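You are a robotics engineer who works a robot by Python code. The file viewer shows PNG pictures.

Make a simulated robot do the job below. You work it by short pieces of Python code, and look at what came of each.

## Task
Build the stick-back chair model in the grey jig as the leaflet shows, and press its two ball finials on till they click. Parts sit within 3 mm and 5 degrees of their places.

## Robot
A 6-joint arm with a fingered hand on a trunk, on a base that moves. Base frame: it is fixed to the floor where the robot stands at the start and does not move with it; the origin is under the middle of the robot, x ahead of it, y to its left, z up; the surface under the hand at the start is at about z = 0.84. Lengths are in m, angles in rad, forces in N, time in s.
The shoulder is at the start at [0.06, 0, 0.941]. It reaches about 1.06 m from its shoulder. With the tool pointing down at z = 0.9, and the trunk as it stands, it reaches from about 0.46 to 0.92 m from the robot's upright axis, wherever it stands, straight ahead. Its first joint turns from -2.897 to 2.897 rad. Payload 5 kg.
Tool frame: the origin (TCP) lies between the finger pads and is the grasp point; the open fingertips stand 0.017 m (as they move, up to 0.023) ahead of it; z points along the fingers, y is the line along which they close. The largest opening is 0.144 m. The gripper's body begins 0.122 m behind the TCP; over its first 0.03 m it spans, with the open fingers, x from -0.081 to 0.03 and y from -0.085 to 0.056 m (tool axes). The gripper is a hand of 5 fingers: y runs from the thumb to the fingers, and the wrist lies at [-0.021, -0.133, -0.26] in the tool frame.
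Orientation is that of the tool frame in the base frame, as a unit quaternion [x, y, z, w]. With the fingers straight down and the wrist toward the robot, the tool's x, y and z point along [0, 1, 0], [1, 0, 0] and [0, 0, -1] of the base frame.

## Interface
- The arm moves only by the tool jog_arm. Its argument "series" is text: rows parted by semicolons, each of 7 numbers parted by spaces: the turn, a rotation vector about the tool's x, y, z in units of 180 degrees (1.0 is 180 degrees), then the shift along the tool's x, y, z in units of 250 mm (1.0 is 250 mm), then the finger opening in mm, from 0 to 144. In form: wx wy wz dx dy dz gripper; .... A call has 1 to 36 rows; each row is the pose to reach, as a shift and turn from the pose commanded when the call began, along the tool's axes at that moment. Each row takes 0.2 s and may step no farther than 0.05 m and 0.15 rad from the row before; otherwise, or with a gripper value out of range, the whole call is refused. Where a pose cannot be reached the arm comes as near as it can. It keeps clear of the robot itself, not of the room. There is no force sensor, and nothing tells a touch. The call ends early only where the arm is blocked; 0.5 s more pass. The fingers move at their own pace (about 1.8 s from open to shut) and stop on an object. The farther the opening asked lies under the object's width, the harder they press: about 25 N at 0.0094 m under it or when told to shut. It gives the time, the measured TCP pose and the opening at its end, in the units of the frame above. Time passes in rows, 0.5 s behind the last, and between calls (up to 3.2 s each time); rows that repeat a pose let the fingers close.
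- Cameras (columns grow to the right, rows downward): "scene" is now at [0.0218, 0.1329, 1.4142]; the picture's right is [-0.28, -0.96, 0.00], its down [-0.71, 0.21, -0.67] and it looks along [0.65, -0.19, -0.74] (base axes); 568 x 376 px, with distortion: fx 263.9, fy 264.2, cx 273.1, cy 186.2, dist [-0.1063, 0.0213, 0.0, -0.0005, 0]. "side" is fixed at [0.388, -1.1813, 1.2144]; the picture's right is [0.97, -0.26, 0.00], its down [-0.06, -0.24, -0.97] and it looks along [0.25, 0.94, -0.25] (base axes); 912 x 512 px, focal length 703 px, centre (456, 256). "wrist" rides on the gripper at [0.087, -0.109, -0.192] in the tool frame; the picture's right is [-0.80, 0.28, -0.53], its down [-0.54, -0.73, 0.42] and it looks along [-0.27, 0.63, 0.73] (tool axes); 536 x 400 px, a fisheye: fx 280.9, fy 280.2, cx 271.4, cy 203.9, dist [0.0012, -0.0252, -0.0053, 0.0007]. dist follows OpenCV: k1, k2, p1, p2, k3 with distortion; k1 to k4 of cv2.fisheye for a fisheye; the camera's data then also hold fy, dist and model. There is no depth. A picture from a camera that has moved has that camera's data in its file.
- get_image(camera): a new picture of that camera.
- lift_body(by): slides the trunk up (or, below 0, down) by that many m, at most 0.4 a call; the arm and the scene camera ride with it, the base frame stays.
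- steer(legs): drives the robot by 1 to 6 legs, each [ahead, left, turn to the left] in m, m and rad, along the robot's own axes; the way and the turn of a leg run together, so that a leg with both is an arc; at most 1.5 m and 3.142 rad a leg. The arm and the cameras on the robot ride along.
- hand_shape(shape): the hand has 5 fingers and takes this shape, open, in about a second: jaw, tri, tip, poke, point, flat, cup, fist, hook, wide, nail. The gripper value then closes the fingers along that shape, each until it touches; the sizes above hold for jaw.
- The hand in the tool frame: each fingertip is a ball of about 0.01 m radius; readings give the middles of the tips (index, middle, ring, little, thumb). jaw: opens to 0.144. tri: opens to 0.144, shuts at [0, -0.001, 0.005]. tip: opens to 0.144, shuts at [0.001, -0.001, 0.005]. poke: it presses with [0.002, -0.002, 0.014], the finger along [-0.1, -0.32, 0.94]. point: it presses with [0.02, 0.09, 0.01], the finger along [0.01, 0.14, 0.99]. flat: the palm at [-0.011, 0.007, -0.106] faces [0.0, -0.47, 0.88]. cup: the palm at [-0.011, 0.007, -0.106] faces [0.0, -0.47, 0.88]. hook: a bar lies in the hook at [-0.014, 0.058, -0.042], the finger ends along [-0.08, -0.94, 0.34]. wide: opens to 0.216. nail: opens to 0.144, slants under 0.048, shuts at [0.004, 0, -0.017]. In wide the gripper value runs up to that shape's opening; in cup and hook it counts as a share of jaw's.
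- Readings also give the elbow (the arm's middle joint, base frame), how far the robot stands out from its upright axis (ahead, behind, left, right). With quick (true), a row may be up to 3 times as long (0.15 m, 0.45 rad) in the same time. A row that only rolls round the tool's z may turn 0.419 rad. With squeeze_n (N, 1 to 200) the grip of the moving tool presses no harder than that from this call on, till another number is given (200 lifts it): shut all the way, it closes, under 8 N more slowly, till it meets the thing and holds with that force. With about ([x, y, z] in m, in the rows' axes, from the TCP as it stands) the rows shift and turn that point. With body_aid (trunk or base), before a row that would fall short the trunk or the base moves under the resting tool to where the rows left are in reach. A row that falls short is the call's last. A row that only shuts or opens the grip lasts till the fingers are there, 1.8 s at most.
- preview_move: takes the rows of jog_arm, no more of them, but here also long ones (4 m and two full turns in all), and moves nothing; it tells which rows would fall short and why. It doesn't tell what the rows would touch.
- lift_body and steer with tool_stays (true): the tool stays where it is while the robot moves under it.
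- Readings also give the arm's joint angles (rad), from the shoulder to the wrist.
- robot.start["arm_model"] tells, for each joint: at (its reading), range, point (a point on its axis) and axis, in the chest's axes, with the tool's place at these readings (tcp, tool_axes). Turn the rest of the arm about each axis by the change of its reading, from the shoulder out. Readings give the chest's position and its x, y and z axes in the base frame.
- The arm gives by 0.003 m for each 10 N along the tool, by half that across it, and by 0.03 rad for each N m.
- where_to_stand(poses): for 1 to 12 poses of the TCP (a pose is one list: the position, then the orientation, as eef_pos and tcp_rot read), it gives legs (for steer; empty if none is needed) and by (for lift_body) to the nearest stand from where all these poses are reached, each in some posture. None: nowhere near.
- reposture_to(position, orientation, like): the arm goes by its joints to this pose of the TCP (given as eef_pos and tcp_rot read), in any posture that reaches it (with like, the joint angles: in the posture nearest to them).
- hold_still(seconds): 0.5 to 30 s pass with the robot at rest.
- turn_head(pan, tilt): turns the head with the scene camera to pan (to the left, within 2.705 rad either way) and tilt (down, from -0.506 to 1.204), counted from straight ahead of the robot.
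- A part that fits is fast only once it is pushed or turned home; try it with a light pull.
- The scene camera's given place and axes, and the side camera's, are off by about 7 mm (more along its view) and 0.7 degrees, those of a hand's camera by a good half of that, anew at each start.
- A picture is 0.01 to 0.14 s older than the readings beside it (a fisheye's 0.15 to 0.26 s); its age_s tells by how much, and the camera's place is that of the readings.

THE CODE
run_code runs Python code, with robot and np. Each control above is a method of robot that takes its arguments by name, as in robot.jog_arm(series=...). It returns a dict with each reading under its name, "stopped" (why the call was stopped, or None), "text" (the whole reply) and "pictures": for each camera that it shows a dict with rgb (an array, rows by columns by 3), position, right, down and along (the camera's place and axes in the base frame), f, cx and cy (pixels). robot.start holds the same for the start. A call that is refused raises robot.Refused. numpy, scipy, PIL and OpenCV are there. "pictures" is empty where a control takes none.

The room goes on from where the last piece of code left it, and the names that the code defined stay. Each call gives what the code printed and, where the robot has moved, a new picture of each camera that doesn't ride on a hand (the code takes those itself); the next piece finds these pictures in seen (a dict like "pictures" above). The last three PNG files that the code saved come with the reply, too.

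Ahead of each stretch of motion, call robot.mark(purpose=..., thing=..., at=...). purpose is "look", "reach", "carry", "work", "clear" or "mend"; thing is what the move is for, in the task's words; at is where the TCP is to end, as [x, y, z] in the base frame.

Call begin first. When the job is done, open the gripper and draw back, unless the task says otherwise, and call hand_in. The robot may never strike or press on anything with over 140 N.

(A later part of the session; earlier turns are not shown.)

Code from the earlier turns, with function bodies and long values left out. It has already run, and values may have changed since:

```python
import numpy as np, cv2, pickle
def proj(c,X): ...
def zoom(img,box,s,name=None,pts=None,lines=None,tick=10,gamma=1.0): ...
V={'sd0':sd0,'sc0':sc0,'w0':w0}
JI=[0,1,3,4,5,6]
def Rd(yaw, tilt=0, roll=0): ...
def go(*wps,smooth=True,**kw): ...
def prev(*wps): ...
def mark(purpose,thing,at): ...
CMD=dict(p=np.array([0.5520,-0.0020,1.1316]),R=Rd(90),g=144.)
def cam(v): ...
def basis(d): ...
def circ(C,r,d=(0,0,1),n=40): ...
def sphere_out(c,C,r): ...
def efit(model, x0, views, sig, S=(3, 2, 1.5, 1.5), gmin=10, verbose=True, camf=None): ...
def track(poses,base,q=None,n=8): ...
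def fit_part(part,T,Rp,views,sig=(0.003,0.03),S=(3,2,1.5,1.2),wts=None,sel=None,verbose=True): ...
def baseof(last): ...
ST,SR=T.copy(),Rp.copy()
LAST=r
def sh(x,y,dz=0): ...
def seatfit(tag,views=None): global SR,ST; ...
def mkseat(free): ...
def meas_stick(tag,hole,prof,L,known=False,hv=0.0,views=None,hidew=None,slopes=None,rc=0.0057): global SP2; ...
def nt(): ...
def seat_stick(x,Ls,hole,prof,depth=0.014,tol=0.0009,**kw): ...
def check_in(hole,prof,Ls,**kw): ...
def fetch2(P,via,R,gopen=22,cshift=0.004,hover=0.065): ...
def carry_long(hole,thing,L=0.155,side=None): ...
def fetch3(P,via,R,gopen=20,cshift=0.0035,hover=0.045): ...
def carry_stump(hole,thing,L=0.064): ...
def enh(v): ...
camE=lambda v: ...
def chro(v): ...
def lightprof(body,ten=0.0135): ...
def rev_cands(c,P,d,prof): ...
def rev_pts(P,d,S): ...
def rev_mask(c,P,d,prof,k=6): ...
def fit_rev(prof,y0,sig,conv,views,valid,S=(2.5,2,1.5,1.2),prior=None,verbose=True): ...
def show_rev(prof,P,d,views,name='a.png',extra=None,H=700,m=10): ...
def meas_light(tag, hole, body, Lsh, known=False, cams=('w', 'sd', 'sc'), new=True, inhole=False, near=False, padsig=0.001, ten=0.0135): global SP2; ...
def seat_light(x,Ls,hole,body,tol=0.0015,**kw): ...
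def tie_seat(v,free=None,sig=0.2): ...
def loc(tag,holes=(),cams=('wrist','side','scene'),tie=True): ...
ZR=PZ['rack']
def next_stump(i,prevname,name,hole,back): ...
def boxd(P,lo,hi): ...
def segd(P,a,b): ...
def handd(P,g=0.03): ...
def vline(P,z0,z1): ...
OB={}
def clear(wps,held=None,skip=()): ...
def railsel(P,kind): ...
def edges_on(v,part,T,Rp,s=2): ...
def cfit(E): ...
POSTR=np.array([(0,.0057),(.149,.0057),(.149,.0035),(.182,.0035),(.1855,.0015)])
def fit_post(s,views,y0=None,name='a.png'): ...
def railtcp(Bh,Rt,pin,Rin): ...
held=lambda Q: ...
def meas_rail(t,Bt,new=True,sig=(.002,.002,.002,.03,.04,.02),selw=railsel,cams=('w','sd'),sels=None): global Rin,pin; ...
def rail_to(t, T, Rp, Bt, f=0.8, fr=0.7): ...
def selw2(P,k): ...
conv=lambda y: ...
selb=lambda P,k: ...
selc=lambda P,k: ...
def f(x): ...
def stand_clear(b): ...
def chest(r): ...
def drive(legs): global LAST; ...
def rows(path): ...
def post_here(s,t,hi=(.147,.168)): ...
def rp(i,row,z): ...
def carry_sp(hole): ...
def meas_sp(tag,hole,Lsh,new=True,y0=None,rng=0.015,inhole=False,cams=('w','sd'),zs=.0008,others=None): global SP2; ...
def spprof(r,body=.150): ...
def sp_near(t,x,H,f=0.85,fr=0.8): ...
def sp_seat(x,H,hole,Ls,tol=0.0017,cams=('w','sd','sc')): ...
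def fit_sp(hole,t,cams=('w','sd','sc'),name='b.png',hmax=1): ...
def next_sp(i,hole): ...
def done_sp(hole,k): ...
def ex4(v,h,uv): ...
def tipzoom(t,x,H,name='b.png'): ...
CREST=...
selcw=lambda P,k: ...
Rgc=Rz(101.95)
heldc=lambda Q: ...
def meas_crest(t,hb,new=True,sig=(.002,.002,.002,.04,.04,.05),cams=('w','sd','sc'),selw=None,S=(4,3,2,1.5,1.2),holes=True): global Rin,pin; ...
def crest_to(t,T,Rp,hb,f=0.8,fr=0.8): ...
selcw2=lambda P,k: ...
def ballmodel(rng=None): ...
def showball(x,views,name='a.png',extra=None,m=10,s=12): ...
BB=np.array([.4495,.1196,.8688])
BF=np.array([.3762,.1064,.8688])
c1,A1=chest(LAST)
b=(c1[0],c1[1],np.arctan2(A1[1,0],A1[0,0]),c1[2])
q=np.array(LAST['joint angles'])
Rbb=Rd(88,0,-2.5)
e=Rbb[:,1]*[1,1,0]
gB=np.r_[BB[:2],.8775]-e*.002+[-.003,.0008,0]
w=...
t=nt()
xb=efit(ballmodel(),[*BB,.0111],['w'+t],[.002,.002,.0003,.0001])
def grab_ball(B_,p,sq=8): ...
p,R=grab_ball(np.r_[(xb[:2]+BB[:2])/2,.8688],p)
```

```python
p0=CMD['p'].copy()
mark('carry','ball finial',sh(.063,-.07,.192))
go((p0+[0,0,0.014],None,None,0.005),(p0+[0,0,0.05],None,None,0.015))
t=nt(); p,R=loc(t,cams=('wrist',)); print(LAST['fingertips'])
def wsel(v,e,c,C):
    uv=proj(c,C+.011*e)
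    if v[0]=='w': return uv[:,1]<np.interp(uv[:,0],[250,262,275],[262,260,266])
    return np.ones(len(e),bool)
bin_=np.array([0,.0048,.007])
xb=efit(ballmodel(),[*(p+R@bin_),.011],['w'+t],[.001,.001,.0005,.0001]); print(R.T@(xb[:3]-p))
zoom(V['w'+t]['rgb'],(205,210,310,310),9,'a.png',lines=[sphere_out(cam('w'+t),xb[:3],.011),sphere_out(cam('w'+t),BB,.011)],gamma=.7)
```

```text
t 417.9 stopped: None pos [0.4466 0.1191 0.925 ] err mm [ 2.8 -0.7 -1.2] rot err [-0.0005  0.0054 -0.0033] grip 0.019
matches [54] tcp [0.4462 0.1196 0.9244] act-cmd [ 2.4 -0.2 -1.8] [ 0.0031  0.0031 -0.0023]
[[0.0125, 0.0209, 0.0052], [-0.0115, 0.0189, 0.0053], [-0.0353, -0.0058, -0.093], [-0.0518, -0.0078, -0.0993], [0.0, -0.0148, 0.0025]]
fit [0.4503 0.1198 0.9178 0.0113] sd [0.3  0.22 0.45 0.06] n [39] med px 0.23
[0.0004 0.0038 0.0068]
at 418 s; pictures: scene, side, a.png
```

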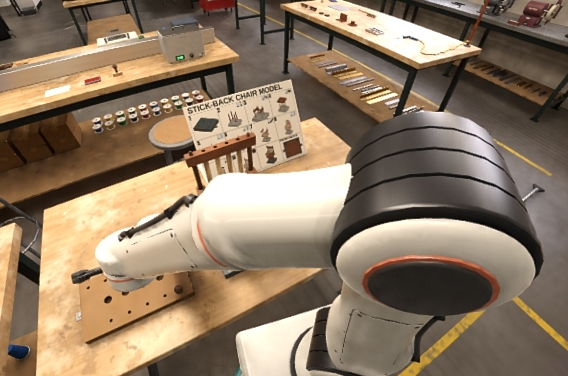

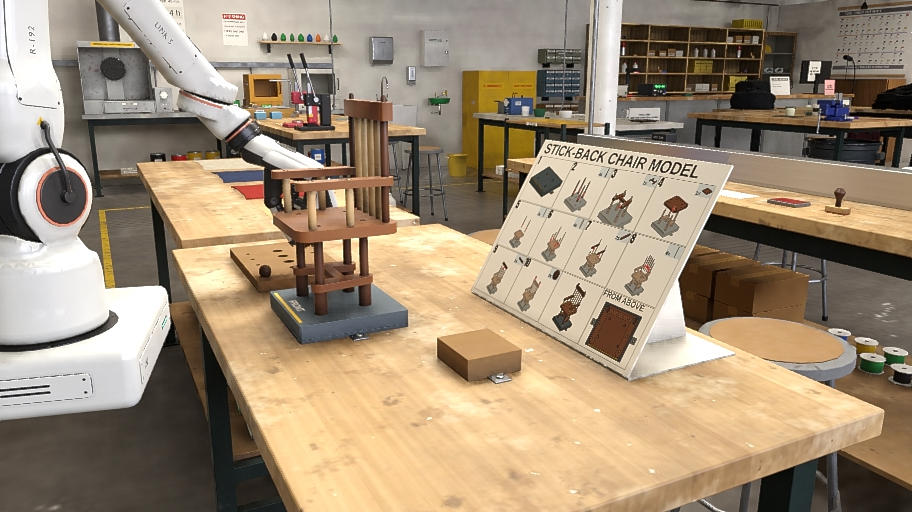

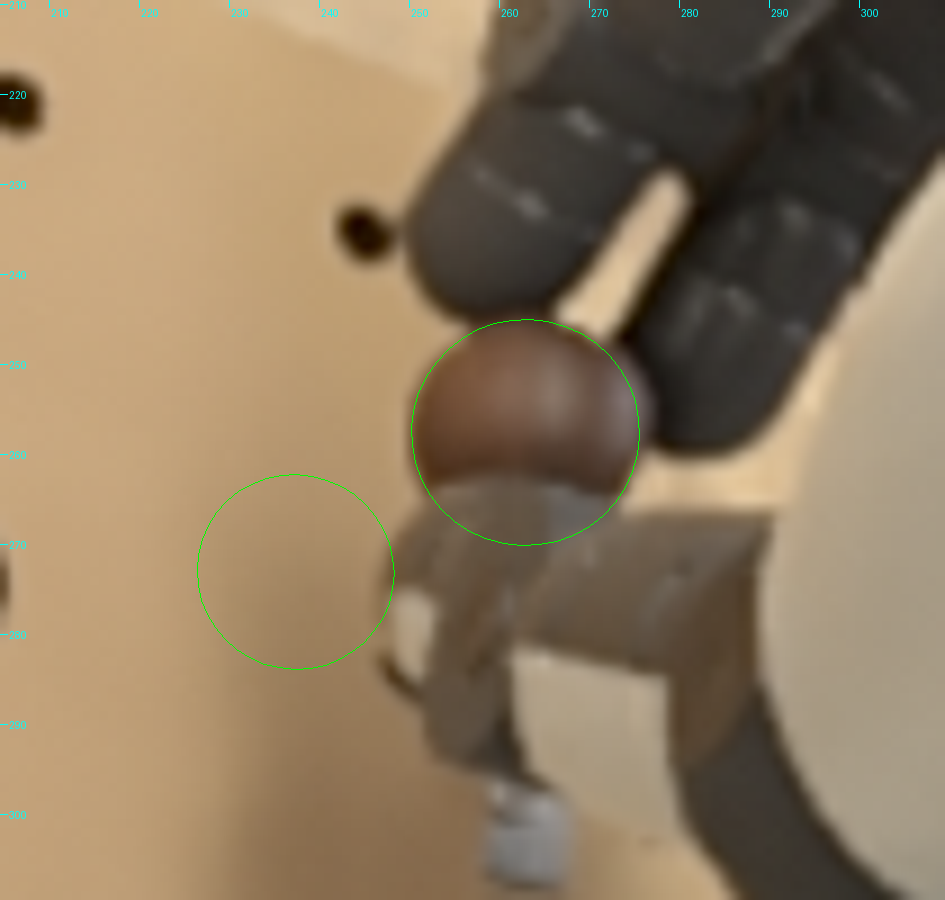

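```python
bin_=R.T@(xb[:3]-p); Rbp=Rd(101.9,0,-2.5)
PR0=np.array([.5572,-.1512,1.187]); PL0=np.array([.5285,-.0149,1.187])
ph=PR0+[0,0,.020]-Rbp@bin_+[-.001,.001,0]
heldb=lambda Q:np.linalg.norm(Q-bin_,axis=1)-.011
w=[((.455,.125,1.10),Rd(92,0,-2.5),None,0.035),(sh(.04,.16,.232),Rd(98,0,-2.5),None,0.035),(sh(.06,.05,.242),Rbp,None,0.035),(ph+[0,0,.02],Rbp,None,0.035),(ph,Rbp,None,0.008)]
clear(w,heldb); go(*w)
t=nt(); p,R=loc(t); print(LAST['fingertips'])
xb=np.r_[p+R@bin_,.011]
showball(xb,['w'+t,'sd'+t,'sc'+t],'a.png',extra=[circ(PR0,.0035),circ(PR0-[0,0,.0105],.0035)],m=10,s=14)
```

```text
23 rows; clearance mm {'post-1': (1, 22), 'hpost-1': (4, 22), 'crest': (16, 22), 'hcrest': (18, 22), 'spc0': (20, 22), 'post1': (28, 13)}
t 422.7 stopped: None pos [ 0.5538 -0.1525  1.2131] err mm [ 1.5 -1.1 -0.5] rot err [-0.0075  0.0031 -0.0109] grip 0.0157
matches [57, 109, 4, 4] tcp [ 0.553  -0.1534  1.2137] act-cmd [ 0.6 -2.   0.1] [-0.0038  0.0023 -0.0103]
[[0.0132, 0.0191, 0.0062], [-0.0121, 0.0183, 0.0056], [-0.0353, -0.0058, -0.093], [-0.0518, -0.0078, -0.0993], [0.0009, -0.0148, 0.0035]]
at 423 s; pictures: scene, side, a.png
```

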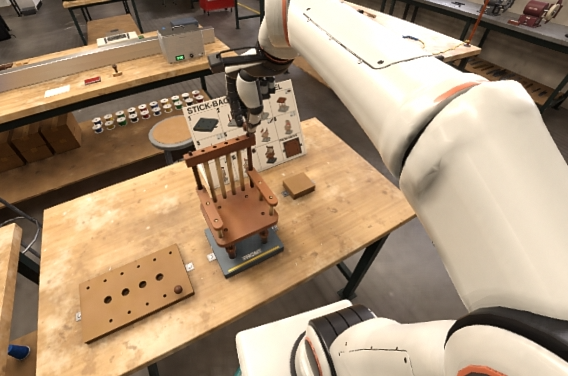

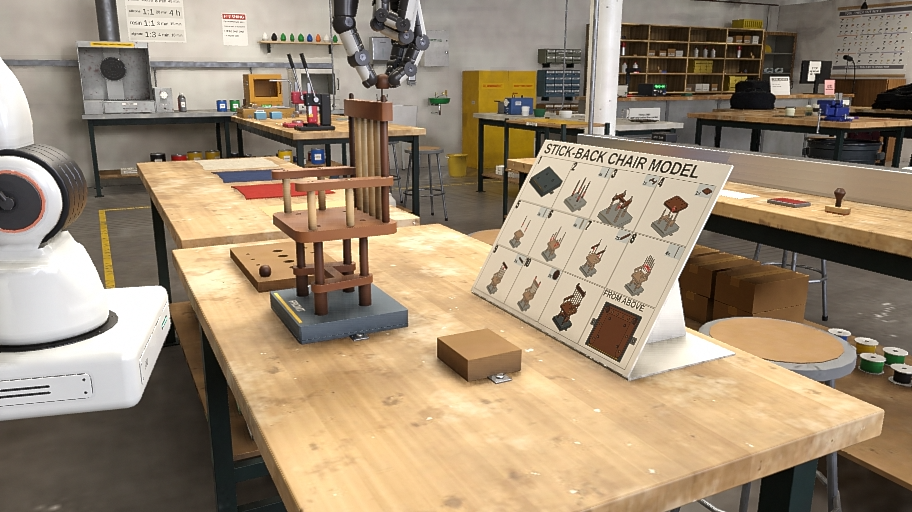

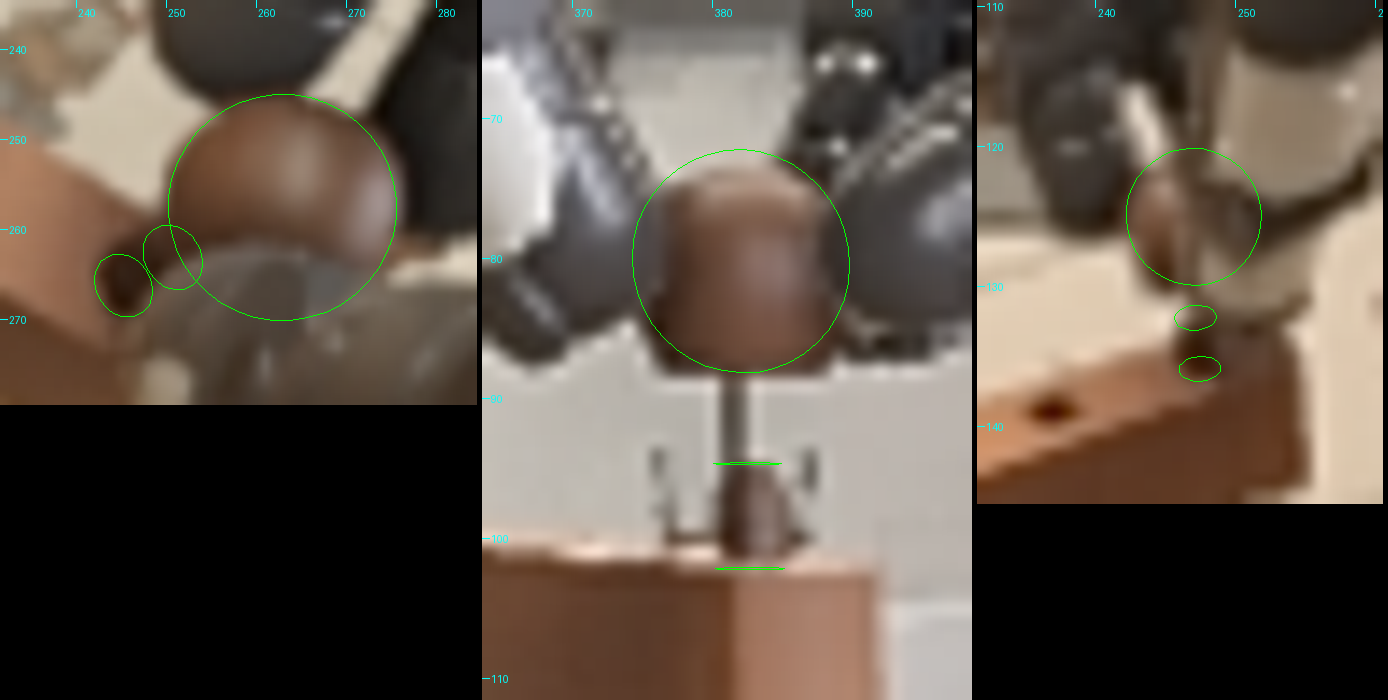

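```python
FIN=np.array([(0,.0086),(.003,.0101),(.007,.0110),(.0105,.0111),(.0145,.0102),(.0175,.0084),(.0195,.0060),(.021,.002)])
def rev_cands(c,P,d,prof):
    a,b,d=basis(d); S=[]; st=0.0016 if prof[-1][0]-prof[0][0]>0.04 else 0.0008
    for (h0,r0),(h1,r1) in zip(prof[:-1],prof[1:]):
        if h1>h0:
            for t in np.arange(st/2,h1-h0,st)/(h1-h0):
                h=h0+t*(h1-h0); r=r0+t*(r1-r0); w=c['position']-(P+h*d); w/=np.linalg.norm(w); k=(r1-r0)/(h1-h0)
                wa,wb=w@a,w@b; m=np.hypot(wa,wb); q=k*(w@d)/m
                if abs(q)<1:
                    for sg in(1,-1): an=np.arctan2(wb,wa)+sg*np.arccos(q); S.append((h,r,an,-k))
    for h,r in prof:
        for an in np.arange(0,2*np.pi,0.0016/max(r,.003)): S.append((h,r,an,9))
    return np.array(S)
cv0=lambda y:(y[:3],np.array([0,0,1.]))
y,sc=fit_rev(FIN,[*BF[:2],ZR],[.002,.002,.001],cv0,['w103','sc'+t,'sd'+t],lambda v,h,uv:h>-1,S=(2,1.5,1.2)); print(y); show_rev(FIN,y[:3],np.array([0,0,1.]),['w103','sc'+t,'sd'+t],'b.png',H=400); BFb=y.copy()
def fin_valid(v,h,uv):
    if v[0]=='w': return (uv[:,1]<np.interp(uv[:,0],[250,262,275],[260,259,263]))
    if v[1]=='d': return (h<0.0025)|(h>0.0185)
    return uv[:,0]<uv[:,0].mean()-2.5
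def meas_fin(t,P0,name='a.png',extra=None,valid=fin_valid,sig=(.002,.002,.002),cams=('w','sd','sc')):
    vs=[c+t for c in cams]
    y,sc=fit_rev(FIN,P0,list(sig),cv0,vs,valid,S=(2,1.5,1.2)); show_rev(FIN,y[:3],np.array([0,0,1.]),vs,name,H=450,extra=extra); return y
Pb=meas_fin(t,p+R@bin_-[0,0,.0105],extra=[circ(PR0,.0035)]); print('bottom',Pb,'in tool',R.T@(Pb-p))
def post_top(s,views,name='c.png'):
    B=sh(.063,.07*s); conv=lambda y:(B+np.r_[y[2:4],y[4]],np.r_[y[:2],1.])
    def val(v,h,uv):
        if v[1]=='d': return (h>.177)|((h>.002)&(h<.05))|((h>.075)&(h<.146))
        return (h>.178)|((h>.075)&(h<.13))
    y,sc=fit_rev(POSTR,[.001,-.004,-.0004,0,0],[.02,.02,.0004,.0004,.001],conv,views,val,S=(2,1.5,1.2))
    P,d=conv(y); d/=np.linalg.norm(d); show_rev(POSTR,P,d,views,name); return P+.1855*d
tprev=str(int(t)-5); print([v for v in V if v.endswith(tprev)],V['w'+tprev]['cmd']['p'])
PRt=post_top(-1,['sd'+tprev,'sc'+tprev]); print(PRt,'offset',np.round(SR.T@(Pb-PRt)*1000,2))
```

```text
sd [0.05 0.06 0.09] [102, 119, 128] med 0.17
[0.3762 0.1063 0.86  ]
sd [0.1  0.06 0.08] [63, 63, 50] med 0.26
bottom [ 0.558  -0.1527  1.1958] in tool [-0.0002  0.0043  0.0181]
['w134', 'sd134', 'sc134'] [ 0.5421 -0.0816  1.2171]
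sd [0.9  2.18 0.09 0.26 0.14] [174, 92] med 0.15
[ 0.5576 -0.151   1.187 ] offset [-0.01 -1.7   8.75]
at 423 s; pictures: b.png, a.png, c.png
```

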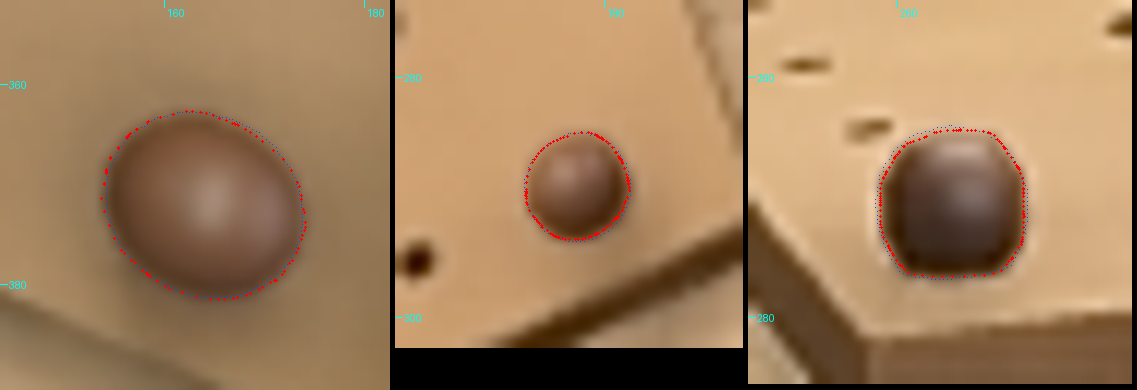

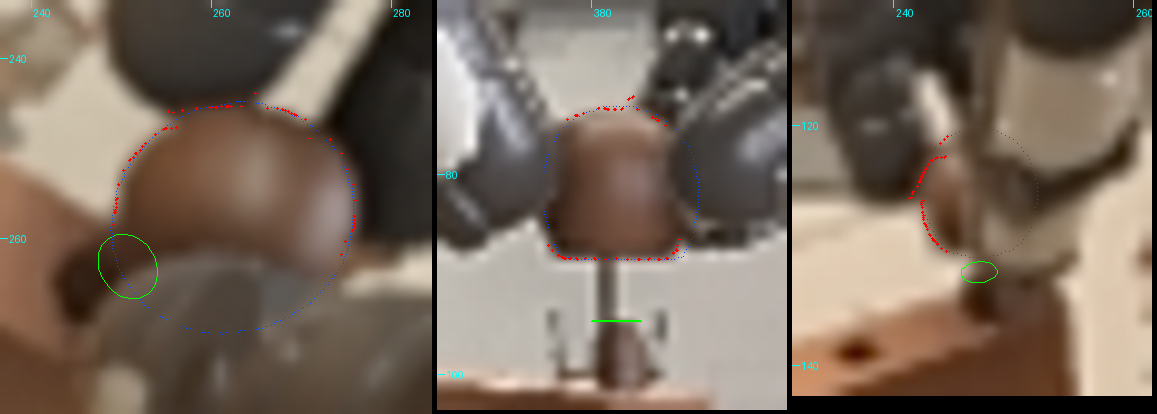

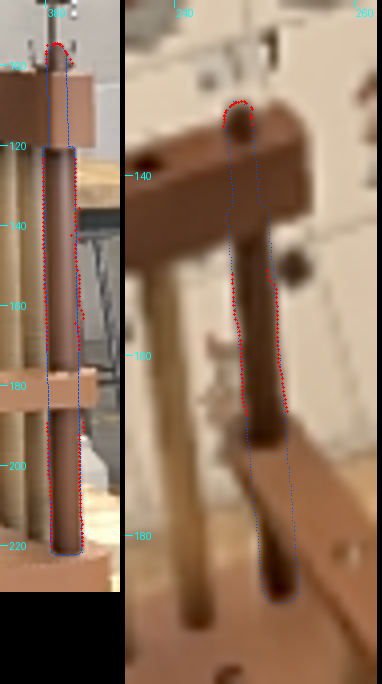

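```python
fin_in=R.T@(Pb-p)
go((CMD['p']+SR@[.0004,.0012,-.0065],None,None,0.003),smooth=False)
t=nt(); p,R=loc(t); print(LAST['fingertips'])
Pb=meas_fin(t,p+R@fin_in,extra=[circ(PRt,.0035)],sig=(.0007,.0007,.001)); print('offset',np.round(SR.T@(Pb-PRt)*1000,2),'from hand',np.round(SR.T@(p+R@fin_in-PRt)*1000,2))
def sdzoom(t,P,name='b.png',pts=None):
    uv=proj(cam('sd'+t),P); bx=(int(uv[0]-22),int(uv[1]-26),int(uv[0]+22),int(uv[1]+30)); return zoom(V['sd'+t]['rgb'],bx,16,name,tick=5,gamma=.75,pts=None if pts is None else proj(cam('sd'+t),np.array(pts)))
sdzoom(t,PRt,pts=[PRt,Pb])
```

```text
t 423.6 stopped: None pos [ 0.553  -0.1522  1.2068] err mm [ 0.6 -2.1 -0.3] rot err [-0.0059  0.0018 -0.0109] grip 0.0157
matches [54, 108, 4, 4] tcp [ 0.5534 -0.152   1.2047] act-cmd [ 1.  -1.9 -2.5] [-0.0055  0.0012 -0.0104]
[[0.0132, 0.0191, 0.0062], [-0.0121, 0.0183, 0.0056], [-0.0353, -0.0058, -0.093], [-0.0518, -0.0078, -0.0993], [0.0009, -0.0148, 0.0035]]
sd [0.11 0.07 0.09] [54, 51, 50] med 0.22
offset [ 0.28 -0.2   0.53] from hand [ 0.78 -0.48 -0.26]
at 424 s; pictures: scene, side, a.png, b.png
```

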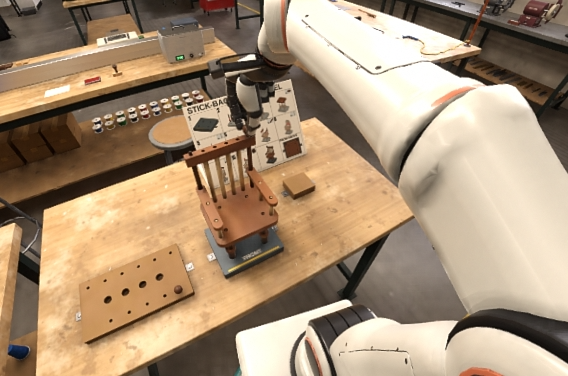

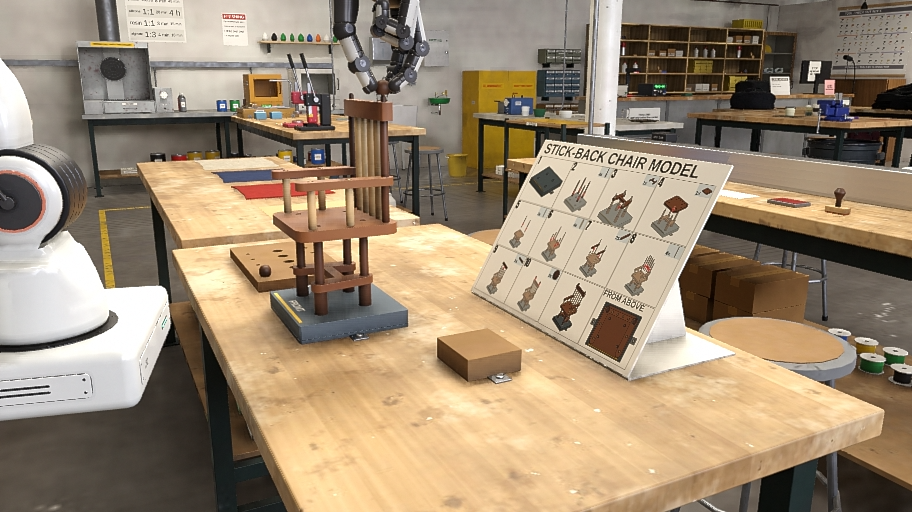

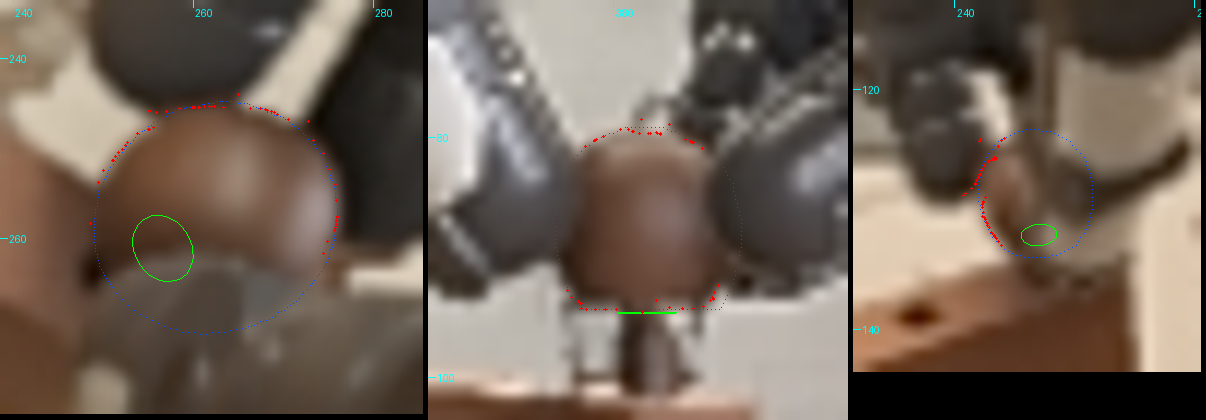

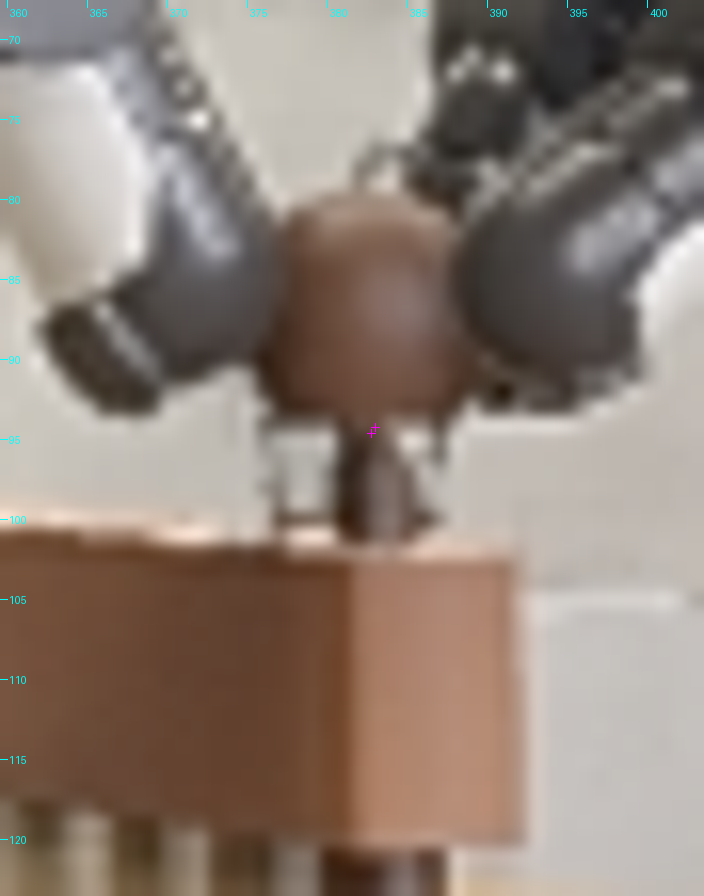

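```python
mark('work','ball finial',CMD['p']+[0,0,-0.012])
go((CMD['p']+[0.0002,0.0002,-0.011],None,None,0.0025),smooth=False)
t=nt(); p,R=loc(t); print(LAST['fingertips'])
Pb=meas_fin(t,p+R@fin_in,sig=(.001,.001,.003),valid=lambda v,h,uv:fin_valid(v,h,uv)&(h>.004)); print('offset',np.round(SR.T@(Pb-PRt)*1000,2),'from hand',np.round(SR.T@(p+R@fin_in-PRt)*1000,2))
sdzoom(t,PRt)
```

```text
t 424.9 stopped: None pos [ 0.5537 -0.1536  1.1977] err mm [ 1.1 -3.7  1.6] rot err [-0.0059  0.0018 -0.0109] grip 0.0158
matches [52, 109, 4, 4] tcp [ 0.5529 -0.152   1.1972] act-cmd [ 0.3 -2.1  1.1] [-0.0048  0.0007 -0.0109]
[[0.0118, 0.02, 0.0057], [-0.0121, 0.0183, 0.0056], [-0.0353, -0.0058, -0.093], [-0.0518, -0.0078, -0.0993], [0.0009, -0.0148, 0.0035]]
sd [0.13 0.08 0.12] [48, 26, 36] med 0.21
offset [ 0.18 -0.43 -7.96] from hand [ 0.31 -0.39 -7.75]
at 425 s; pictures: scene, side, a.png, b.png
```

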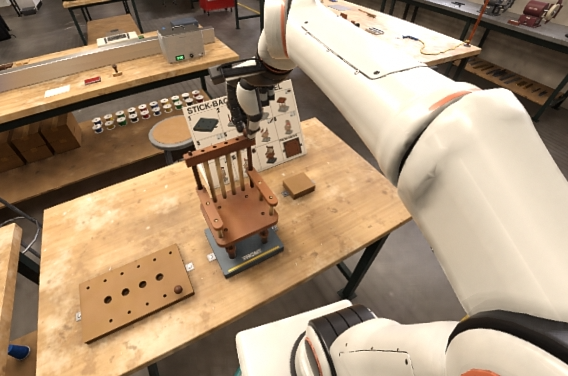

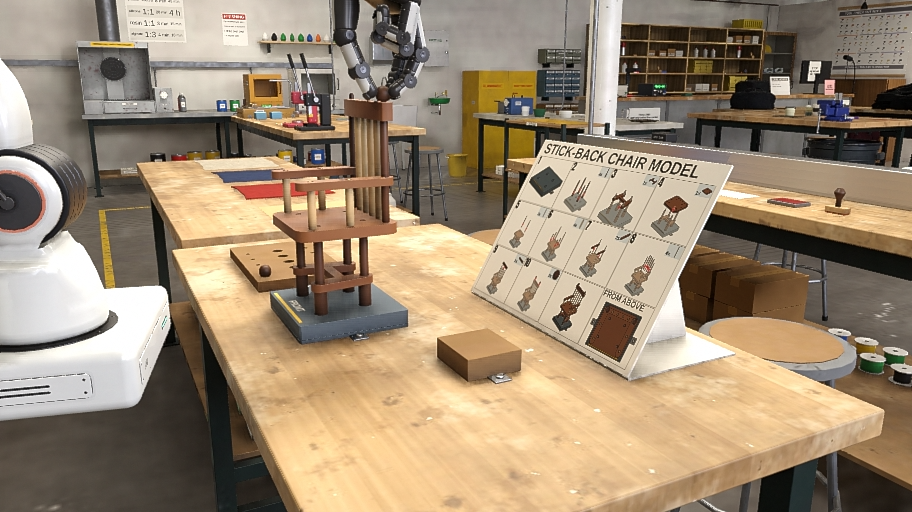

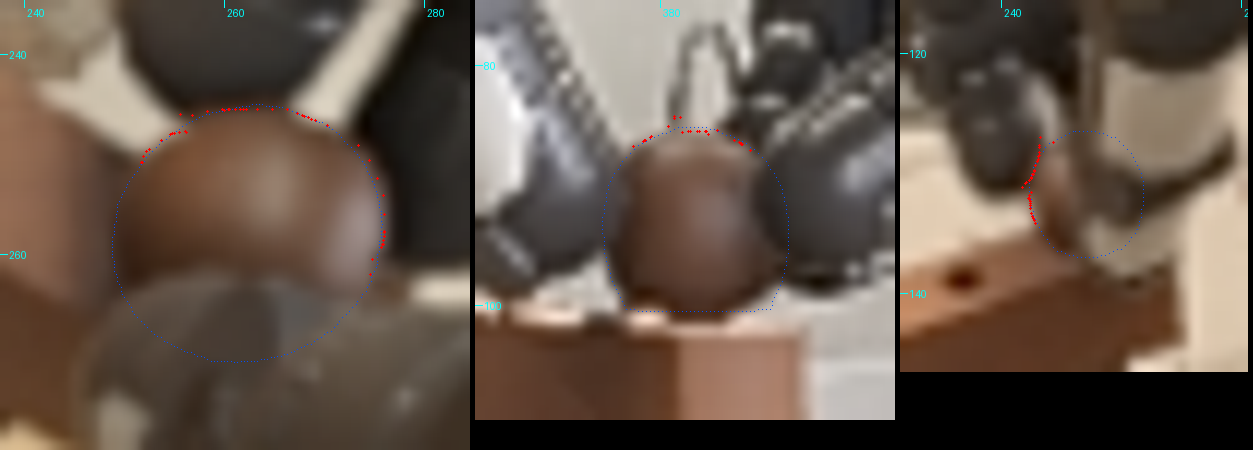

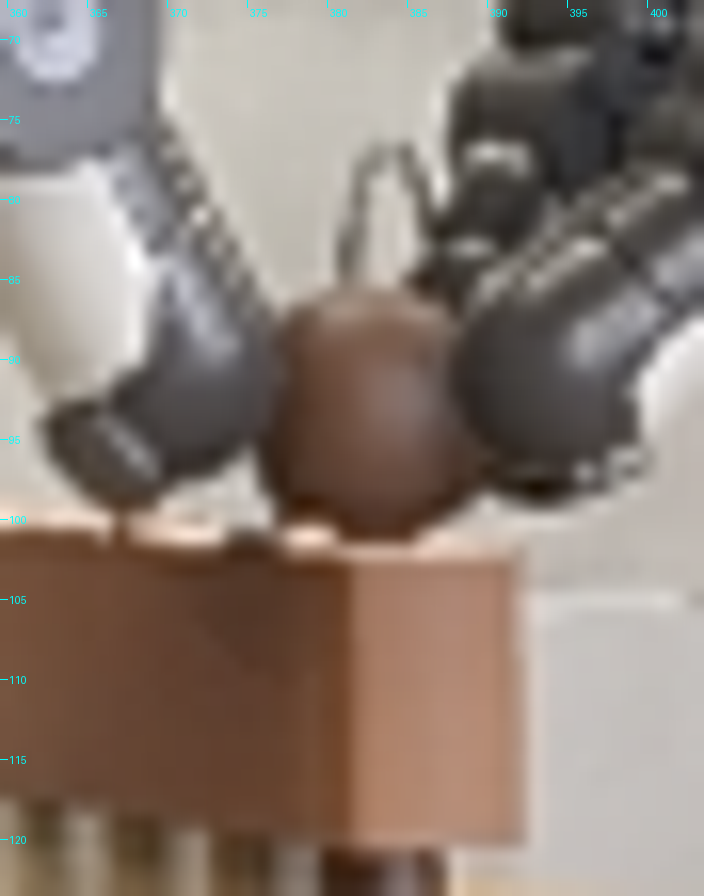

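```python
ref=t
go((CMD['p']+[0,0,-0.005],None,None,0.0017),smooth=False,squeeze_n=15)
t=nt(); p,R=loc(t); print(LAST['fingertips'])
Pb=meas_fin(t,p+R@fin_in,sig=(.001,.001,.003),valid=lambda v,h,uv:fin_valid(v,h,uv)&(h>.004)); print('offset',np.round(SR.T@(Pb-PRt)*1000,2),'from hand',np.round(SR.T@(p+R@fin_in-PRt)*1000,2))
sdzoom(t,PRt)
def flick(a,b,box=(262,70,412,330),name='c.png',s=4):
    A=np.asarray(V['sd'+a]['rgb'],float).mean(2); B=np.asarray(V['sd'+b]['rgb'],float).mean(2); zoom(np.dstack([A,B,B]),box,s,name,tick=20)
flick(ref,t)
```

```text
t 425.7 stopped: None pos [ 0.5549 -0.1527  1.1941] err mm [ 2.3 -2.8  3. ] rot err [-0.0026 -0.0036 -0.0093] grip 0.0166
matches [50, 108, 4, 2] tcp [ 0.5531 -0.1519  1.1929] act-cmd [ 0.5 -2.   1.8] [-0.0047 -0.0044 -0.0115]
[[0.0118, 0.02, 0.0057], [-0.0134, 0.0174, 0.0053], [-0.0353, -0.0058, -0.093], [-0.0518, -0.0078, -0.0993], [0.0017, -0.0129, 0.0031]]
sd [0.15 0.09 0.14] [46, 25, 34] med 0.15
offset [ 0.48 -0.04 -9.99] from hand [  0.63  -0.39 -11.97]
at 426 s; pictures: scene, side, a.png, b.png, c.png
```

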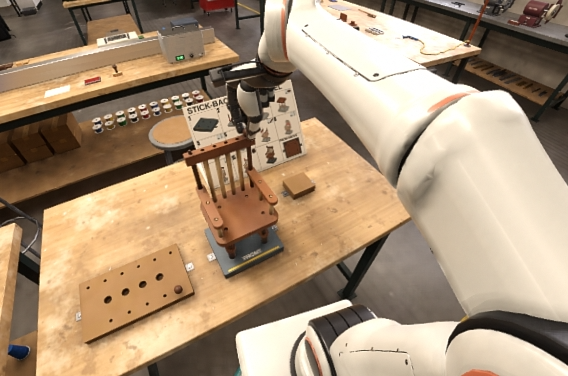

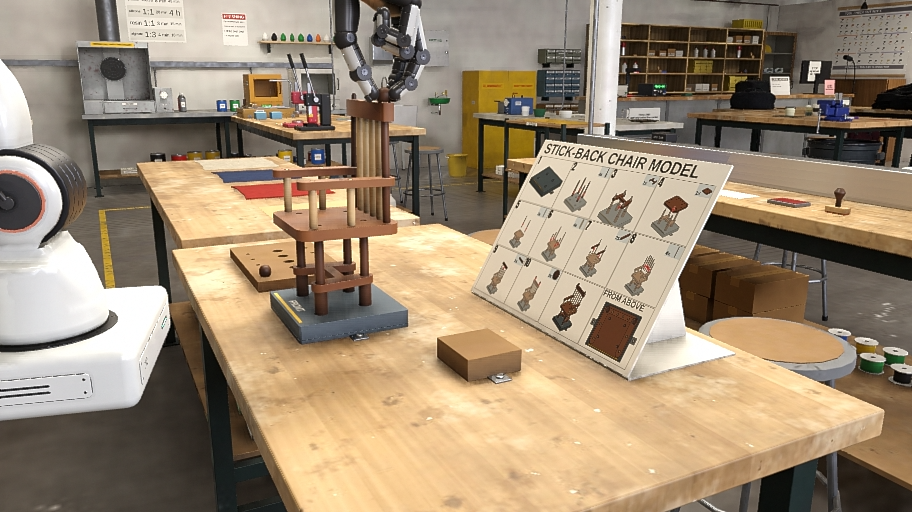

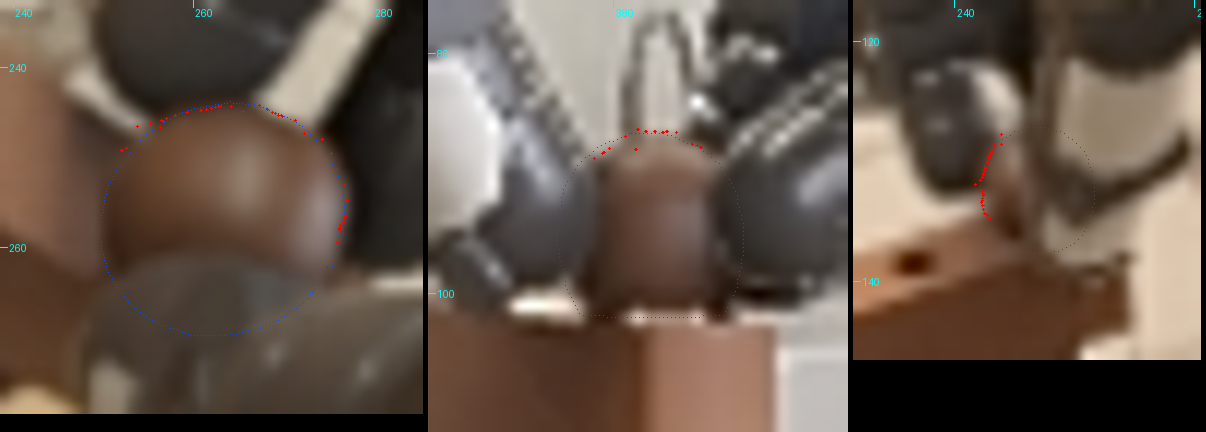

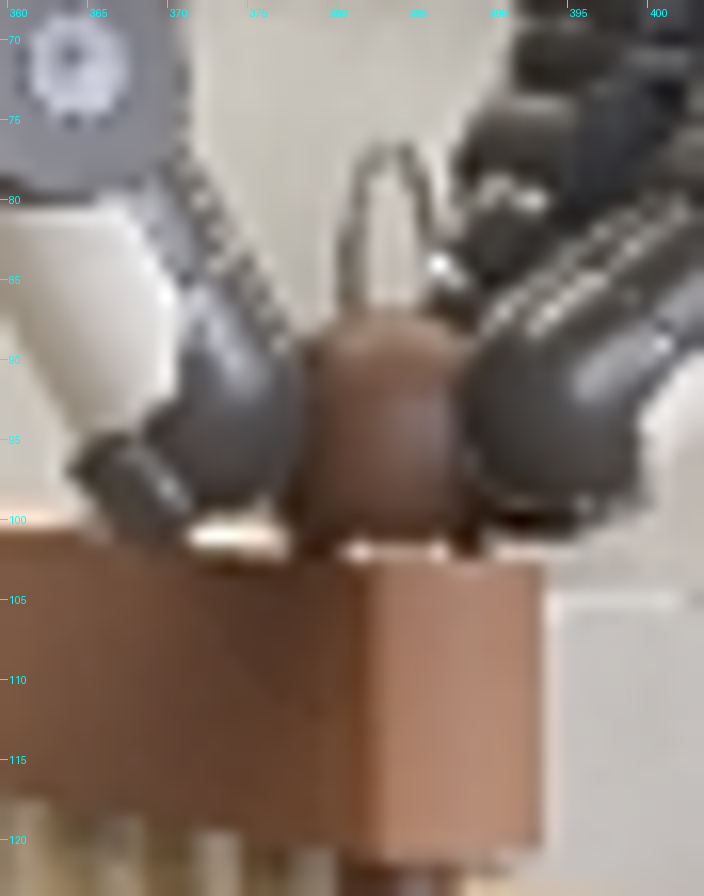

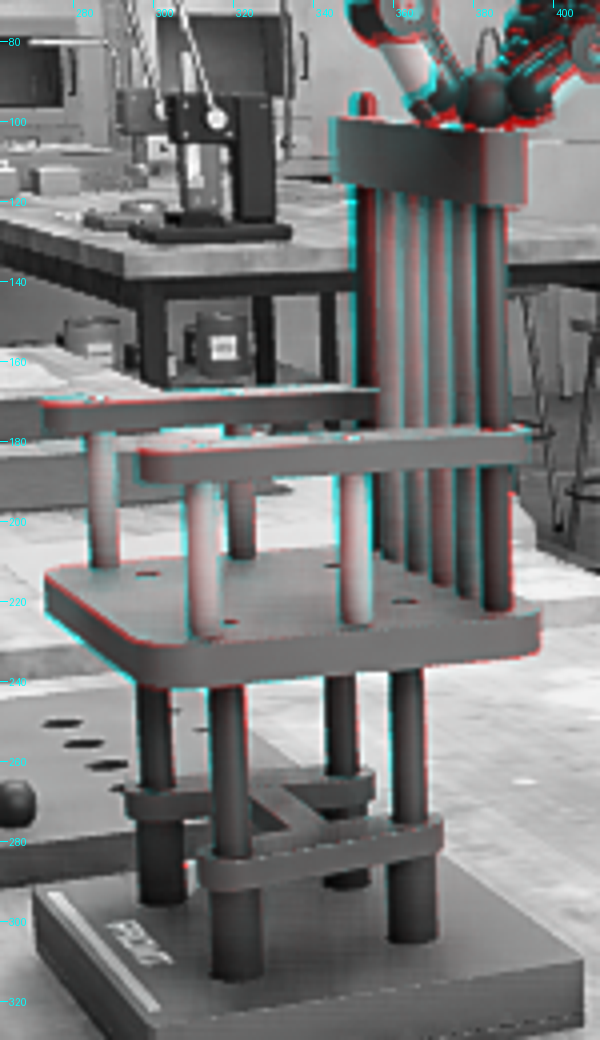

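```python
pressed=t
go((CMD['p']+[0,0,0.0075],None,None,0.0025),smooth=False,squeeze_n=10)
t=nt(); p,R=loc(t); print(LAST['fingertips'])
Pb=meas_fin(t,p+R@fin_in,sig=(.001,.001,.003),valid=lambda v,h,uv:fin_valid(v,h,uv)&(h>.004)); print('offset',np.round(SR.T@(Pb-PRt)*1000,2),'from hand',np.round(SR.T@(p+R@fin_in-PRt)*1000,2))
sdzoom(t,PRt); flick(ref,t)
```

```text
t 426.8 stopped: None pos [ 0.5543 -0.1515  1.1986] err mm [ 1.7 -1.6 -0. ] rot err [-0.0059  0.0018 -0.0109] grip 0.0144
matches [51, 109, 4, 4] tcp [ 0.5531 -0.1501  1.1969] act-cmd [ 0.5 -0.1 -1.7] [-0.0058  0.0009 -0.0113]
[[0.013, 0.0192, 0.0061], [-0.0134, 0.0174, 0.0053], [-0.0353, -0.0058, -0.093], [-0.0518, -0.0078, -0.0993], [0.0, -0.014, 0.0028]]
sd [0.13 0.08 0.12] [44, 24, 40] med 0.20
offset [ 0.71  1.64 -7.31] from hand [ 0.89  1.47 -8.01]
at 427 s; pictures: scene, side, a.png, b.png, c.png
```

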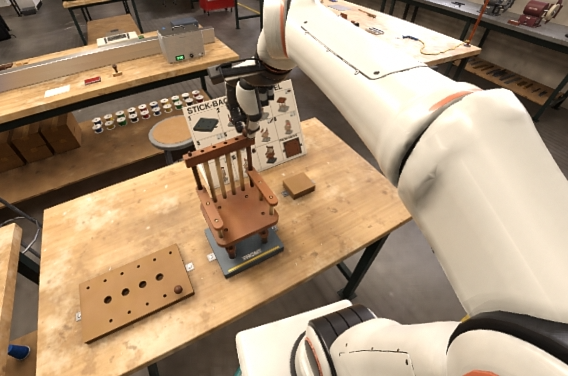

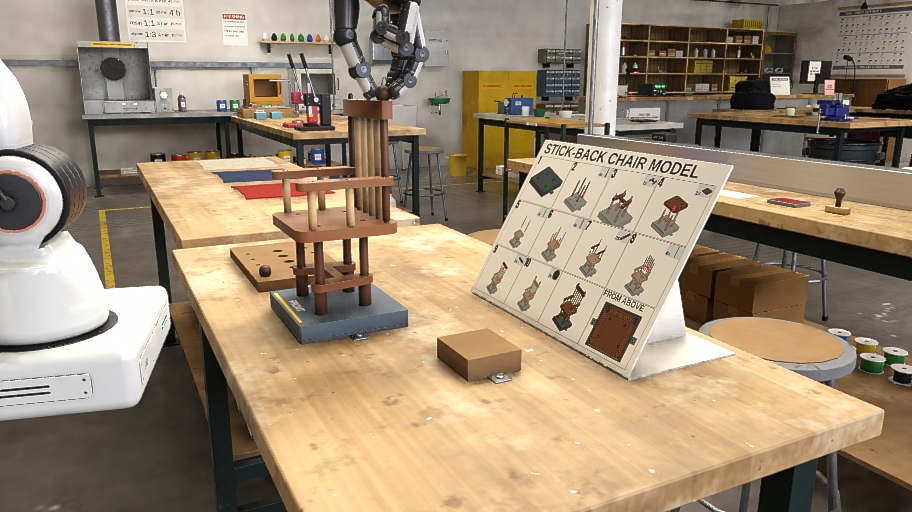

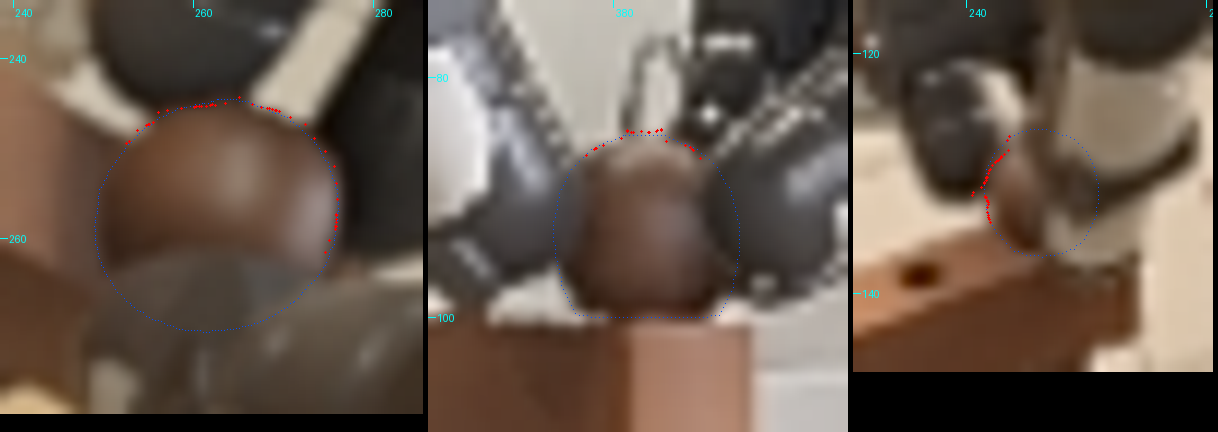

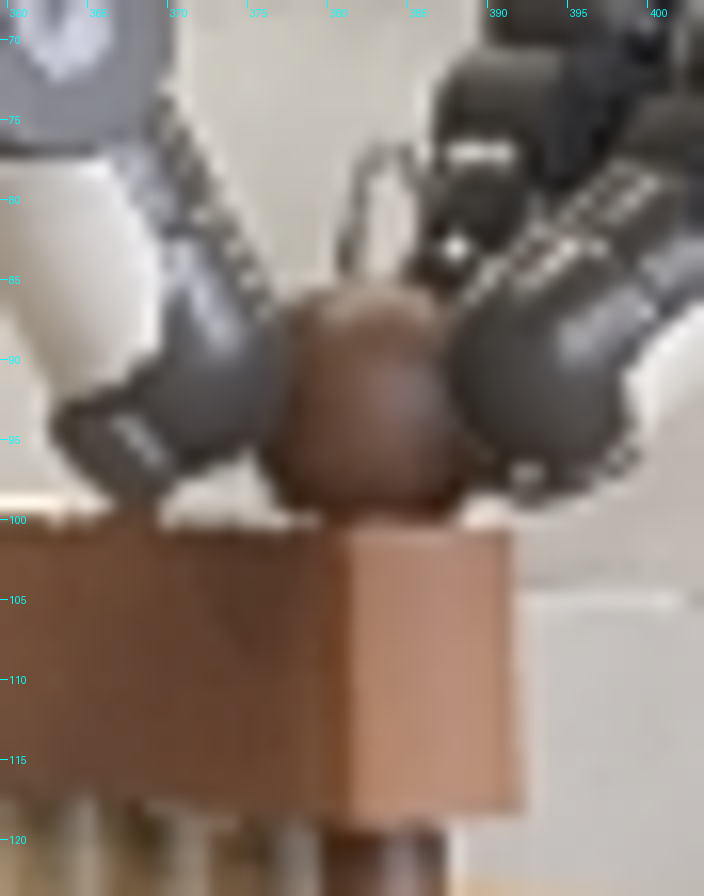

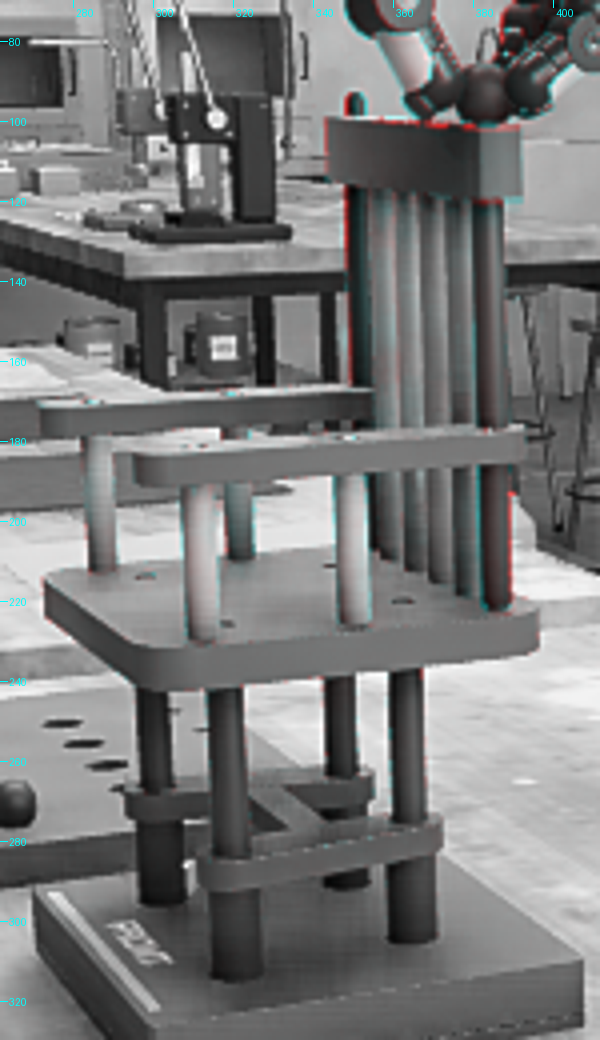

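```python
p0=CMD['p']+[0,-0.0008,-0.0042]
go((p0,None,None,0.0022),smooth=False)
mark('clear','ball finial',p0+[0,0,0.045])
go((p0,None,22,0.01,2),(p0,None,32,0.01,2),(p0+[0,0,0.045],None,34,0.015))
t=nt(); p,R=loc(t)
def check_top(t):
    vs=['w'+t,'sd'+t,'sc'+t]
    Tcr,Rcr=fit_part(CREST,sh(.063,0,.175),Rgc,vs,sig=(.002,.002,.002,.02,.02,.02),sel={'w'+t:lambda P,k:((k>0)&(np.abs(P[:,0])<.055))|((k==0)&(np.abs(P[:,0])<0.055)),'sd'+t:lambda P,k:k>0,'sc'+t:lambda P,k:(k>1)|(np.abs(P[:,0])<.055)})
    print('crest off',np.round(SR.T@(Tcr-sh(.063,0,.175))*1000,2)); return Tcr,Rcr
Tcr,Rcr=check_top(t)
y=meas_fin(t,PRt-[0,0,.0103],valid=lambda v,h,uv:h>.003,cams=('sd','sc')); print('finial',np.round(SR.T@(y-sh(.063,-.07,.175))*1000,2))
sdzoom(t,PRt); flick('134',t)
```

```text
t 428.2 stopped: None pos [ 0.554  -0.1508  1.1958] err mm [ 1.4 -0.1  1.4] rot err [-0.0044  0.0005 -0.0108] grip 0.0173
t 431.1 stopped: None pos [ 0.5531 -0.1521  1.239 ] err mm [ 0.5 -1.4 -0.4] rot err [-0.0044  0.0005 -0.0108] grip 0.0323
matches [66, 110, 4, 4] tcp [ 0.5529 -0.1511  1.2381] act-cmd [ 0.3 -0.3 -1.3] [-0.0057  0.0003 -0.0114]
part at [ 0.5437 -0.0823  1.1766] yaw 101.97 up [0.0003 0.0096] sd [0.05 0.06 0.06 1.16 2.87 1.33] [153, 130, 183] med 0.21
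crest off [0.43 0.2  0.06]
sd [0.07 0.11 0.1 ] [88, 94] med 0.15
finial [0.34 0.07 0.88]
at 431 s; pictures: scene, side, a.png, b.png, c.png
```

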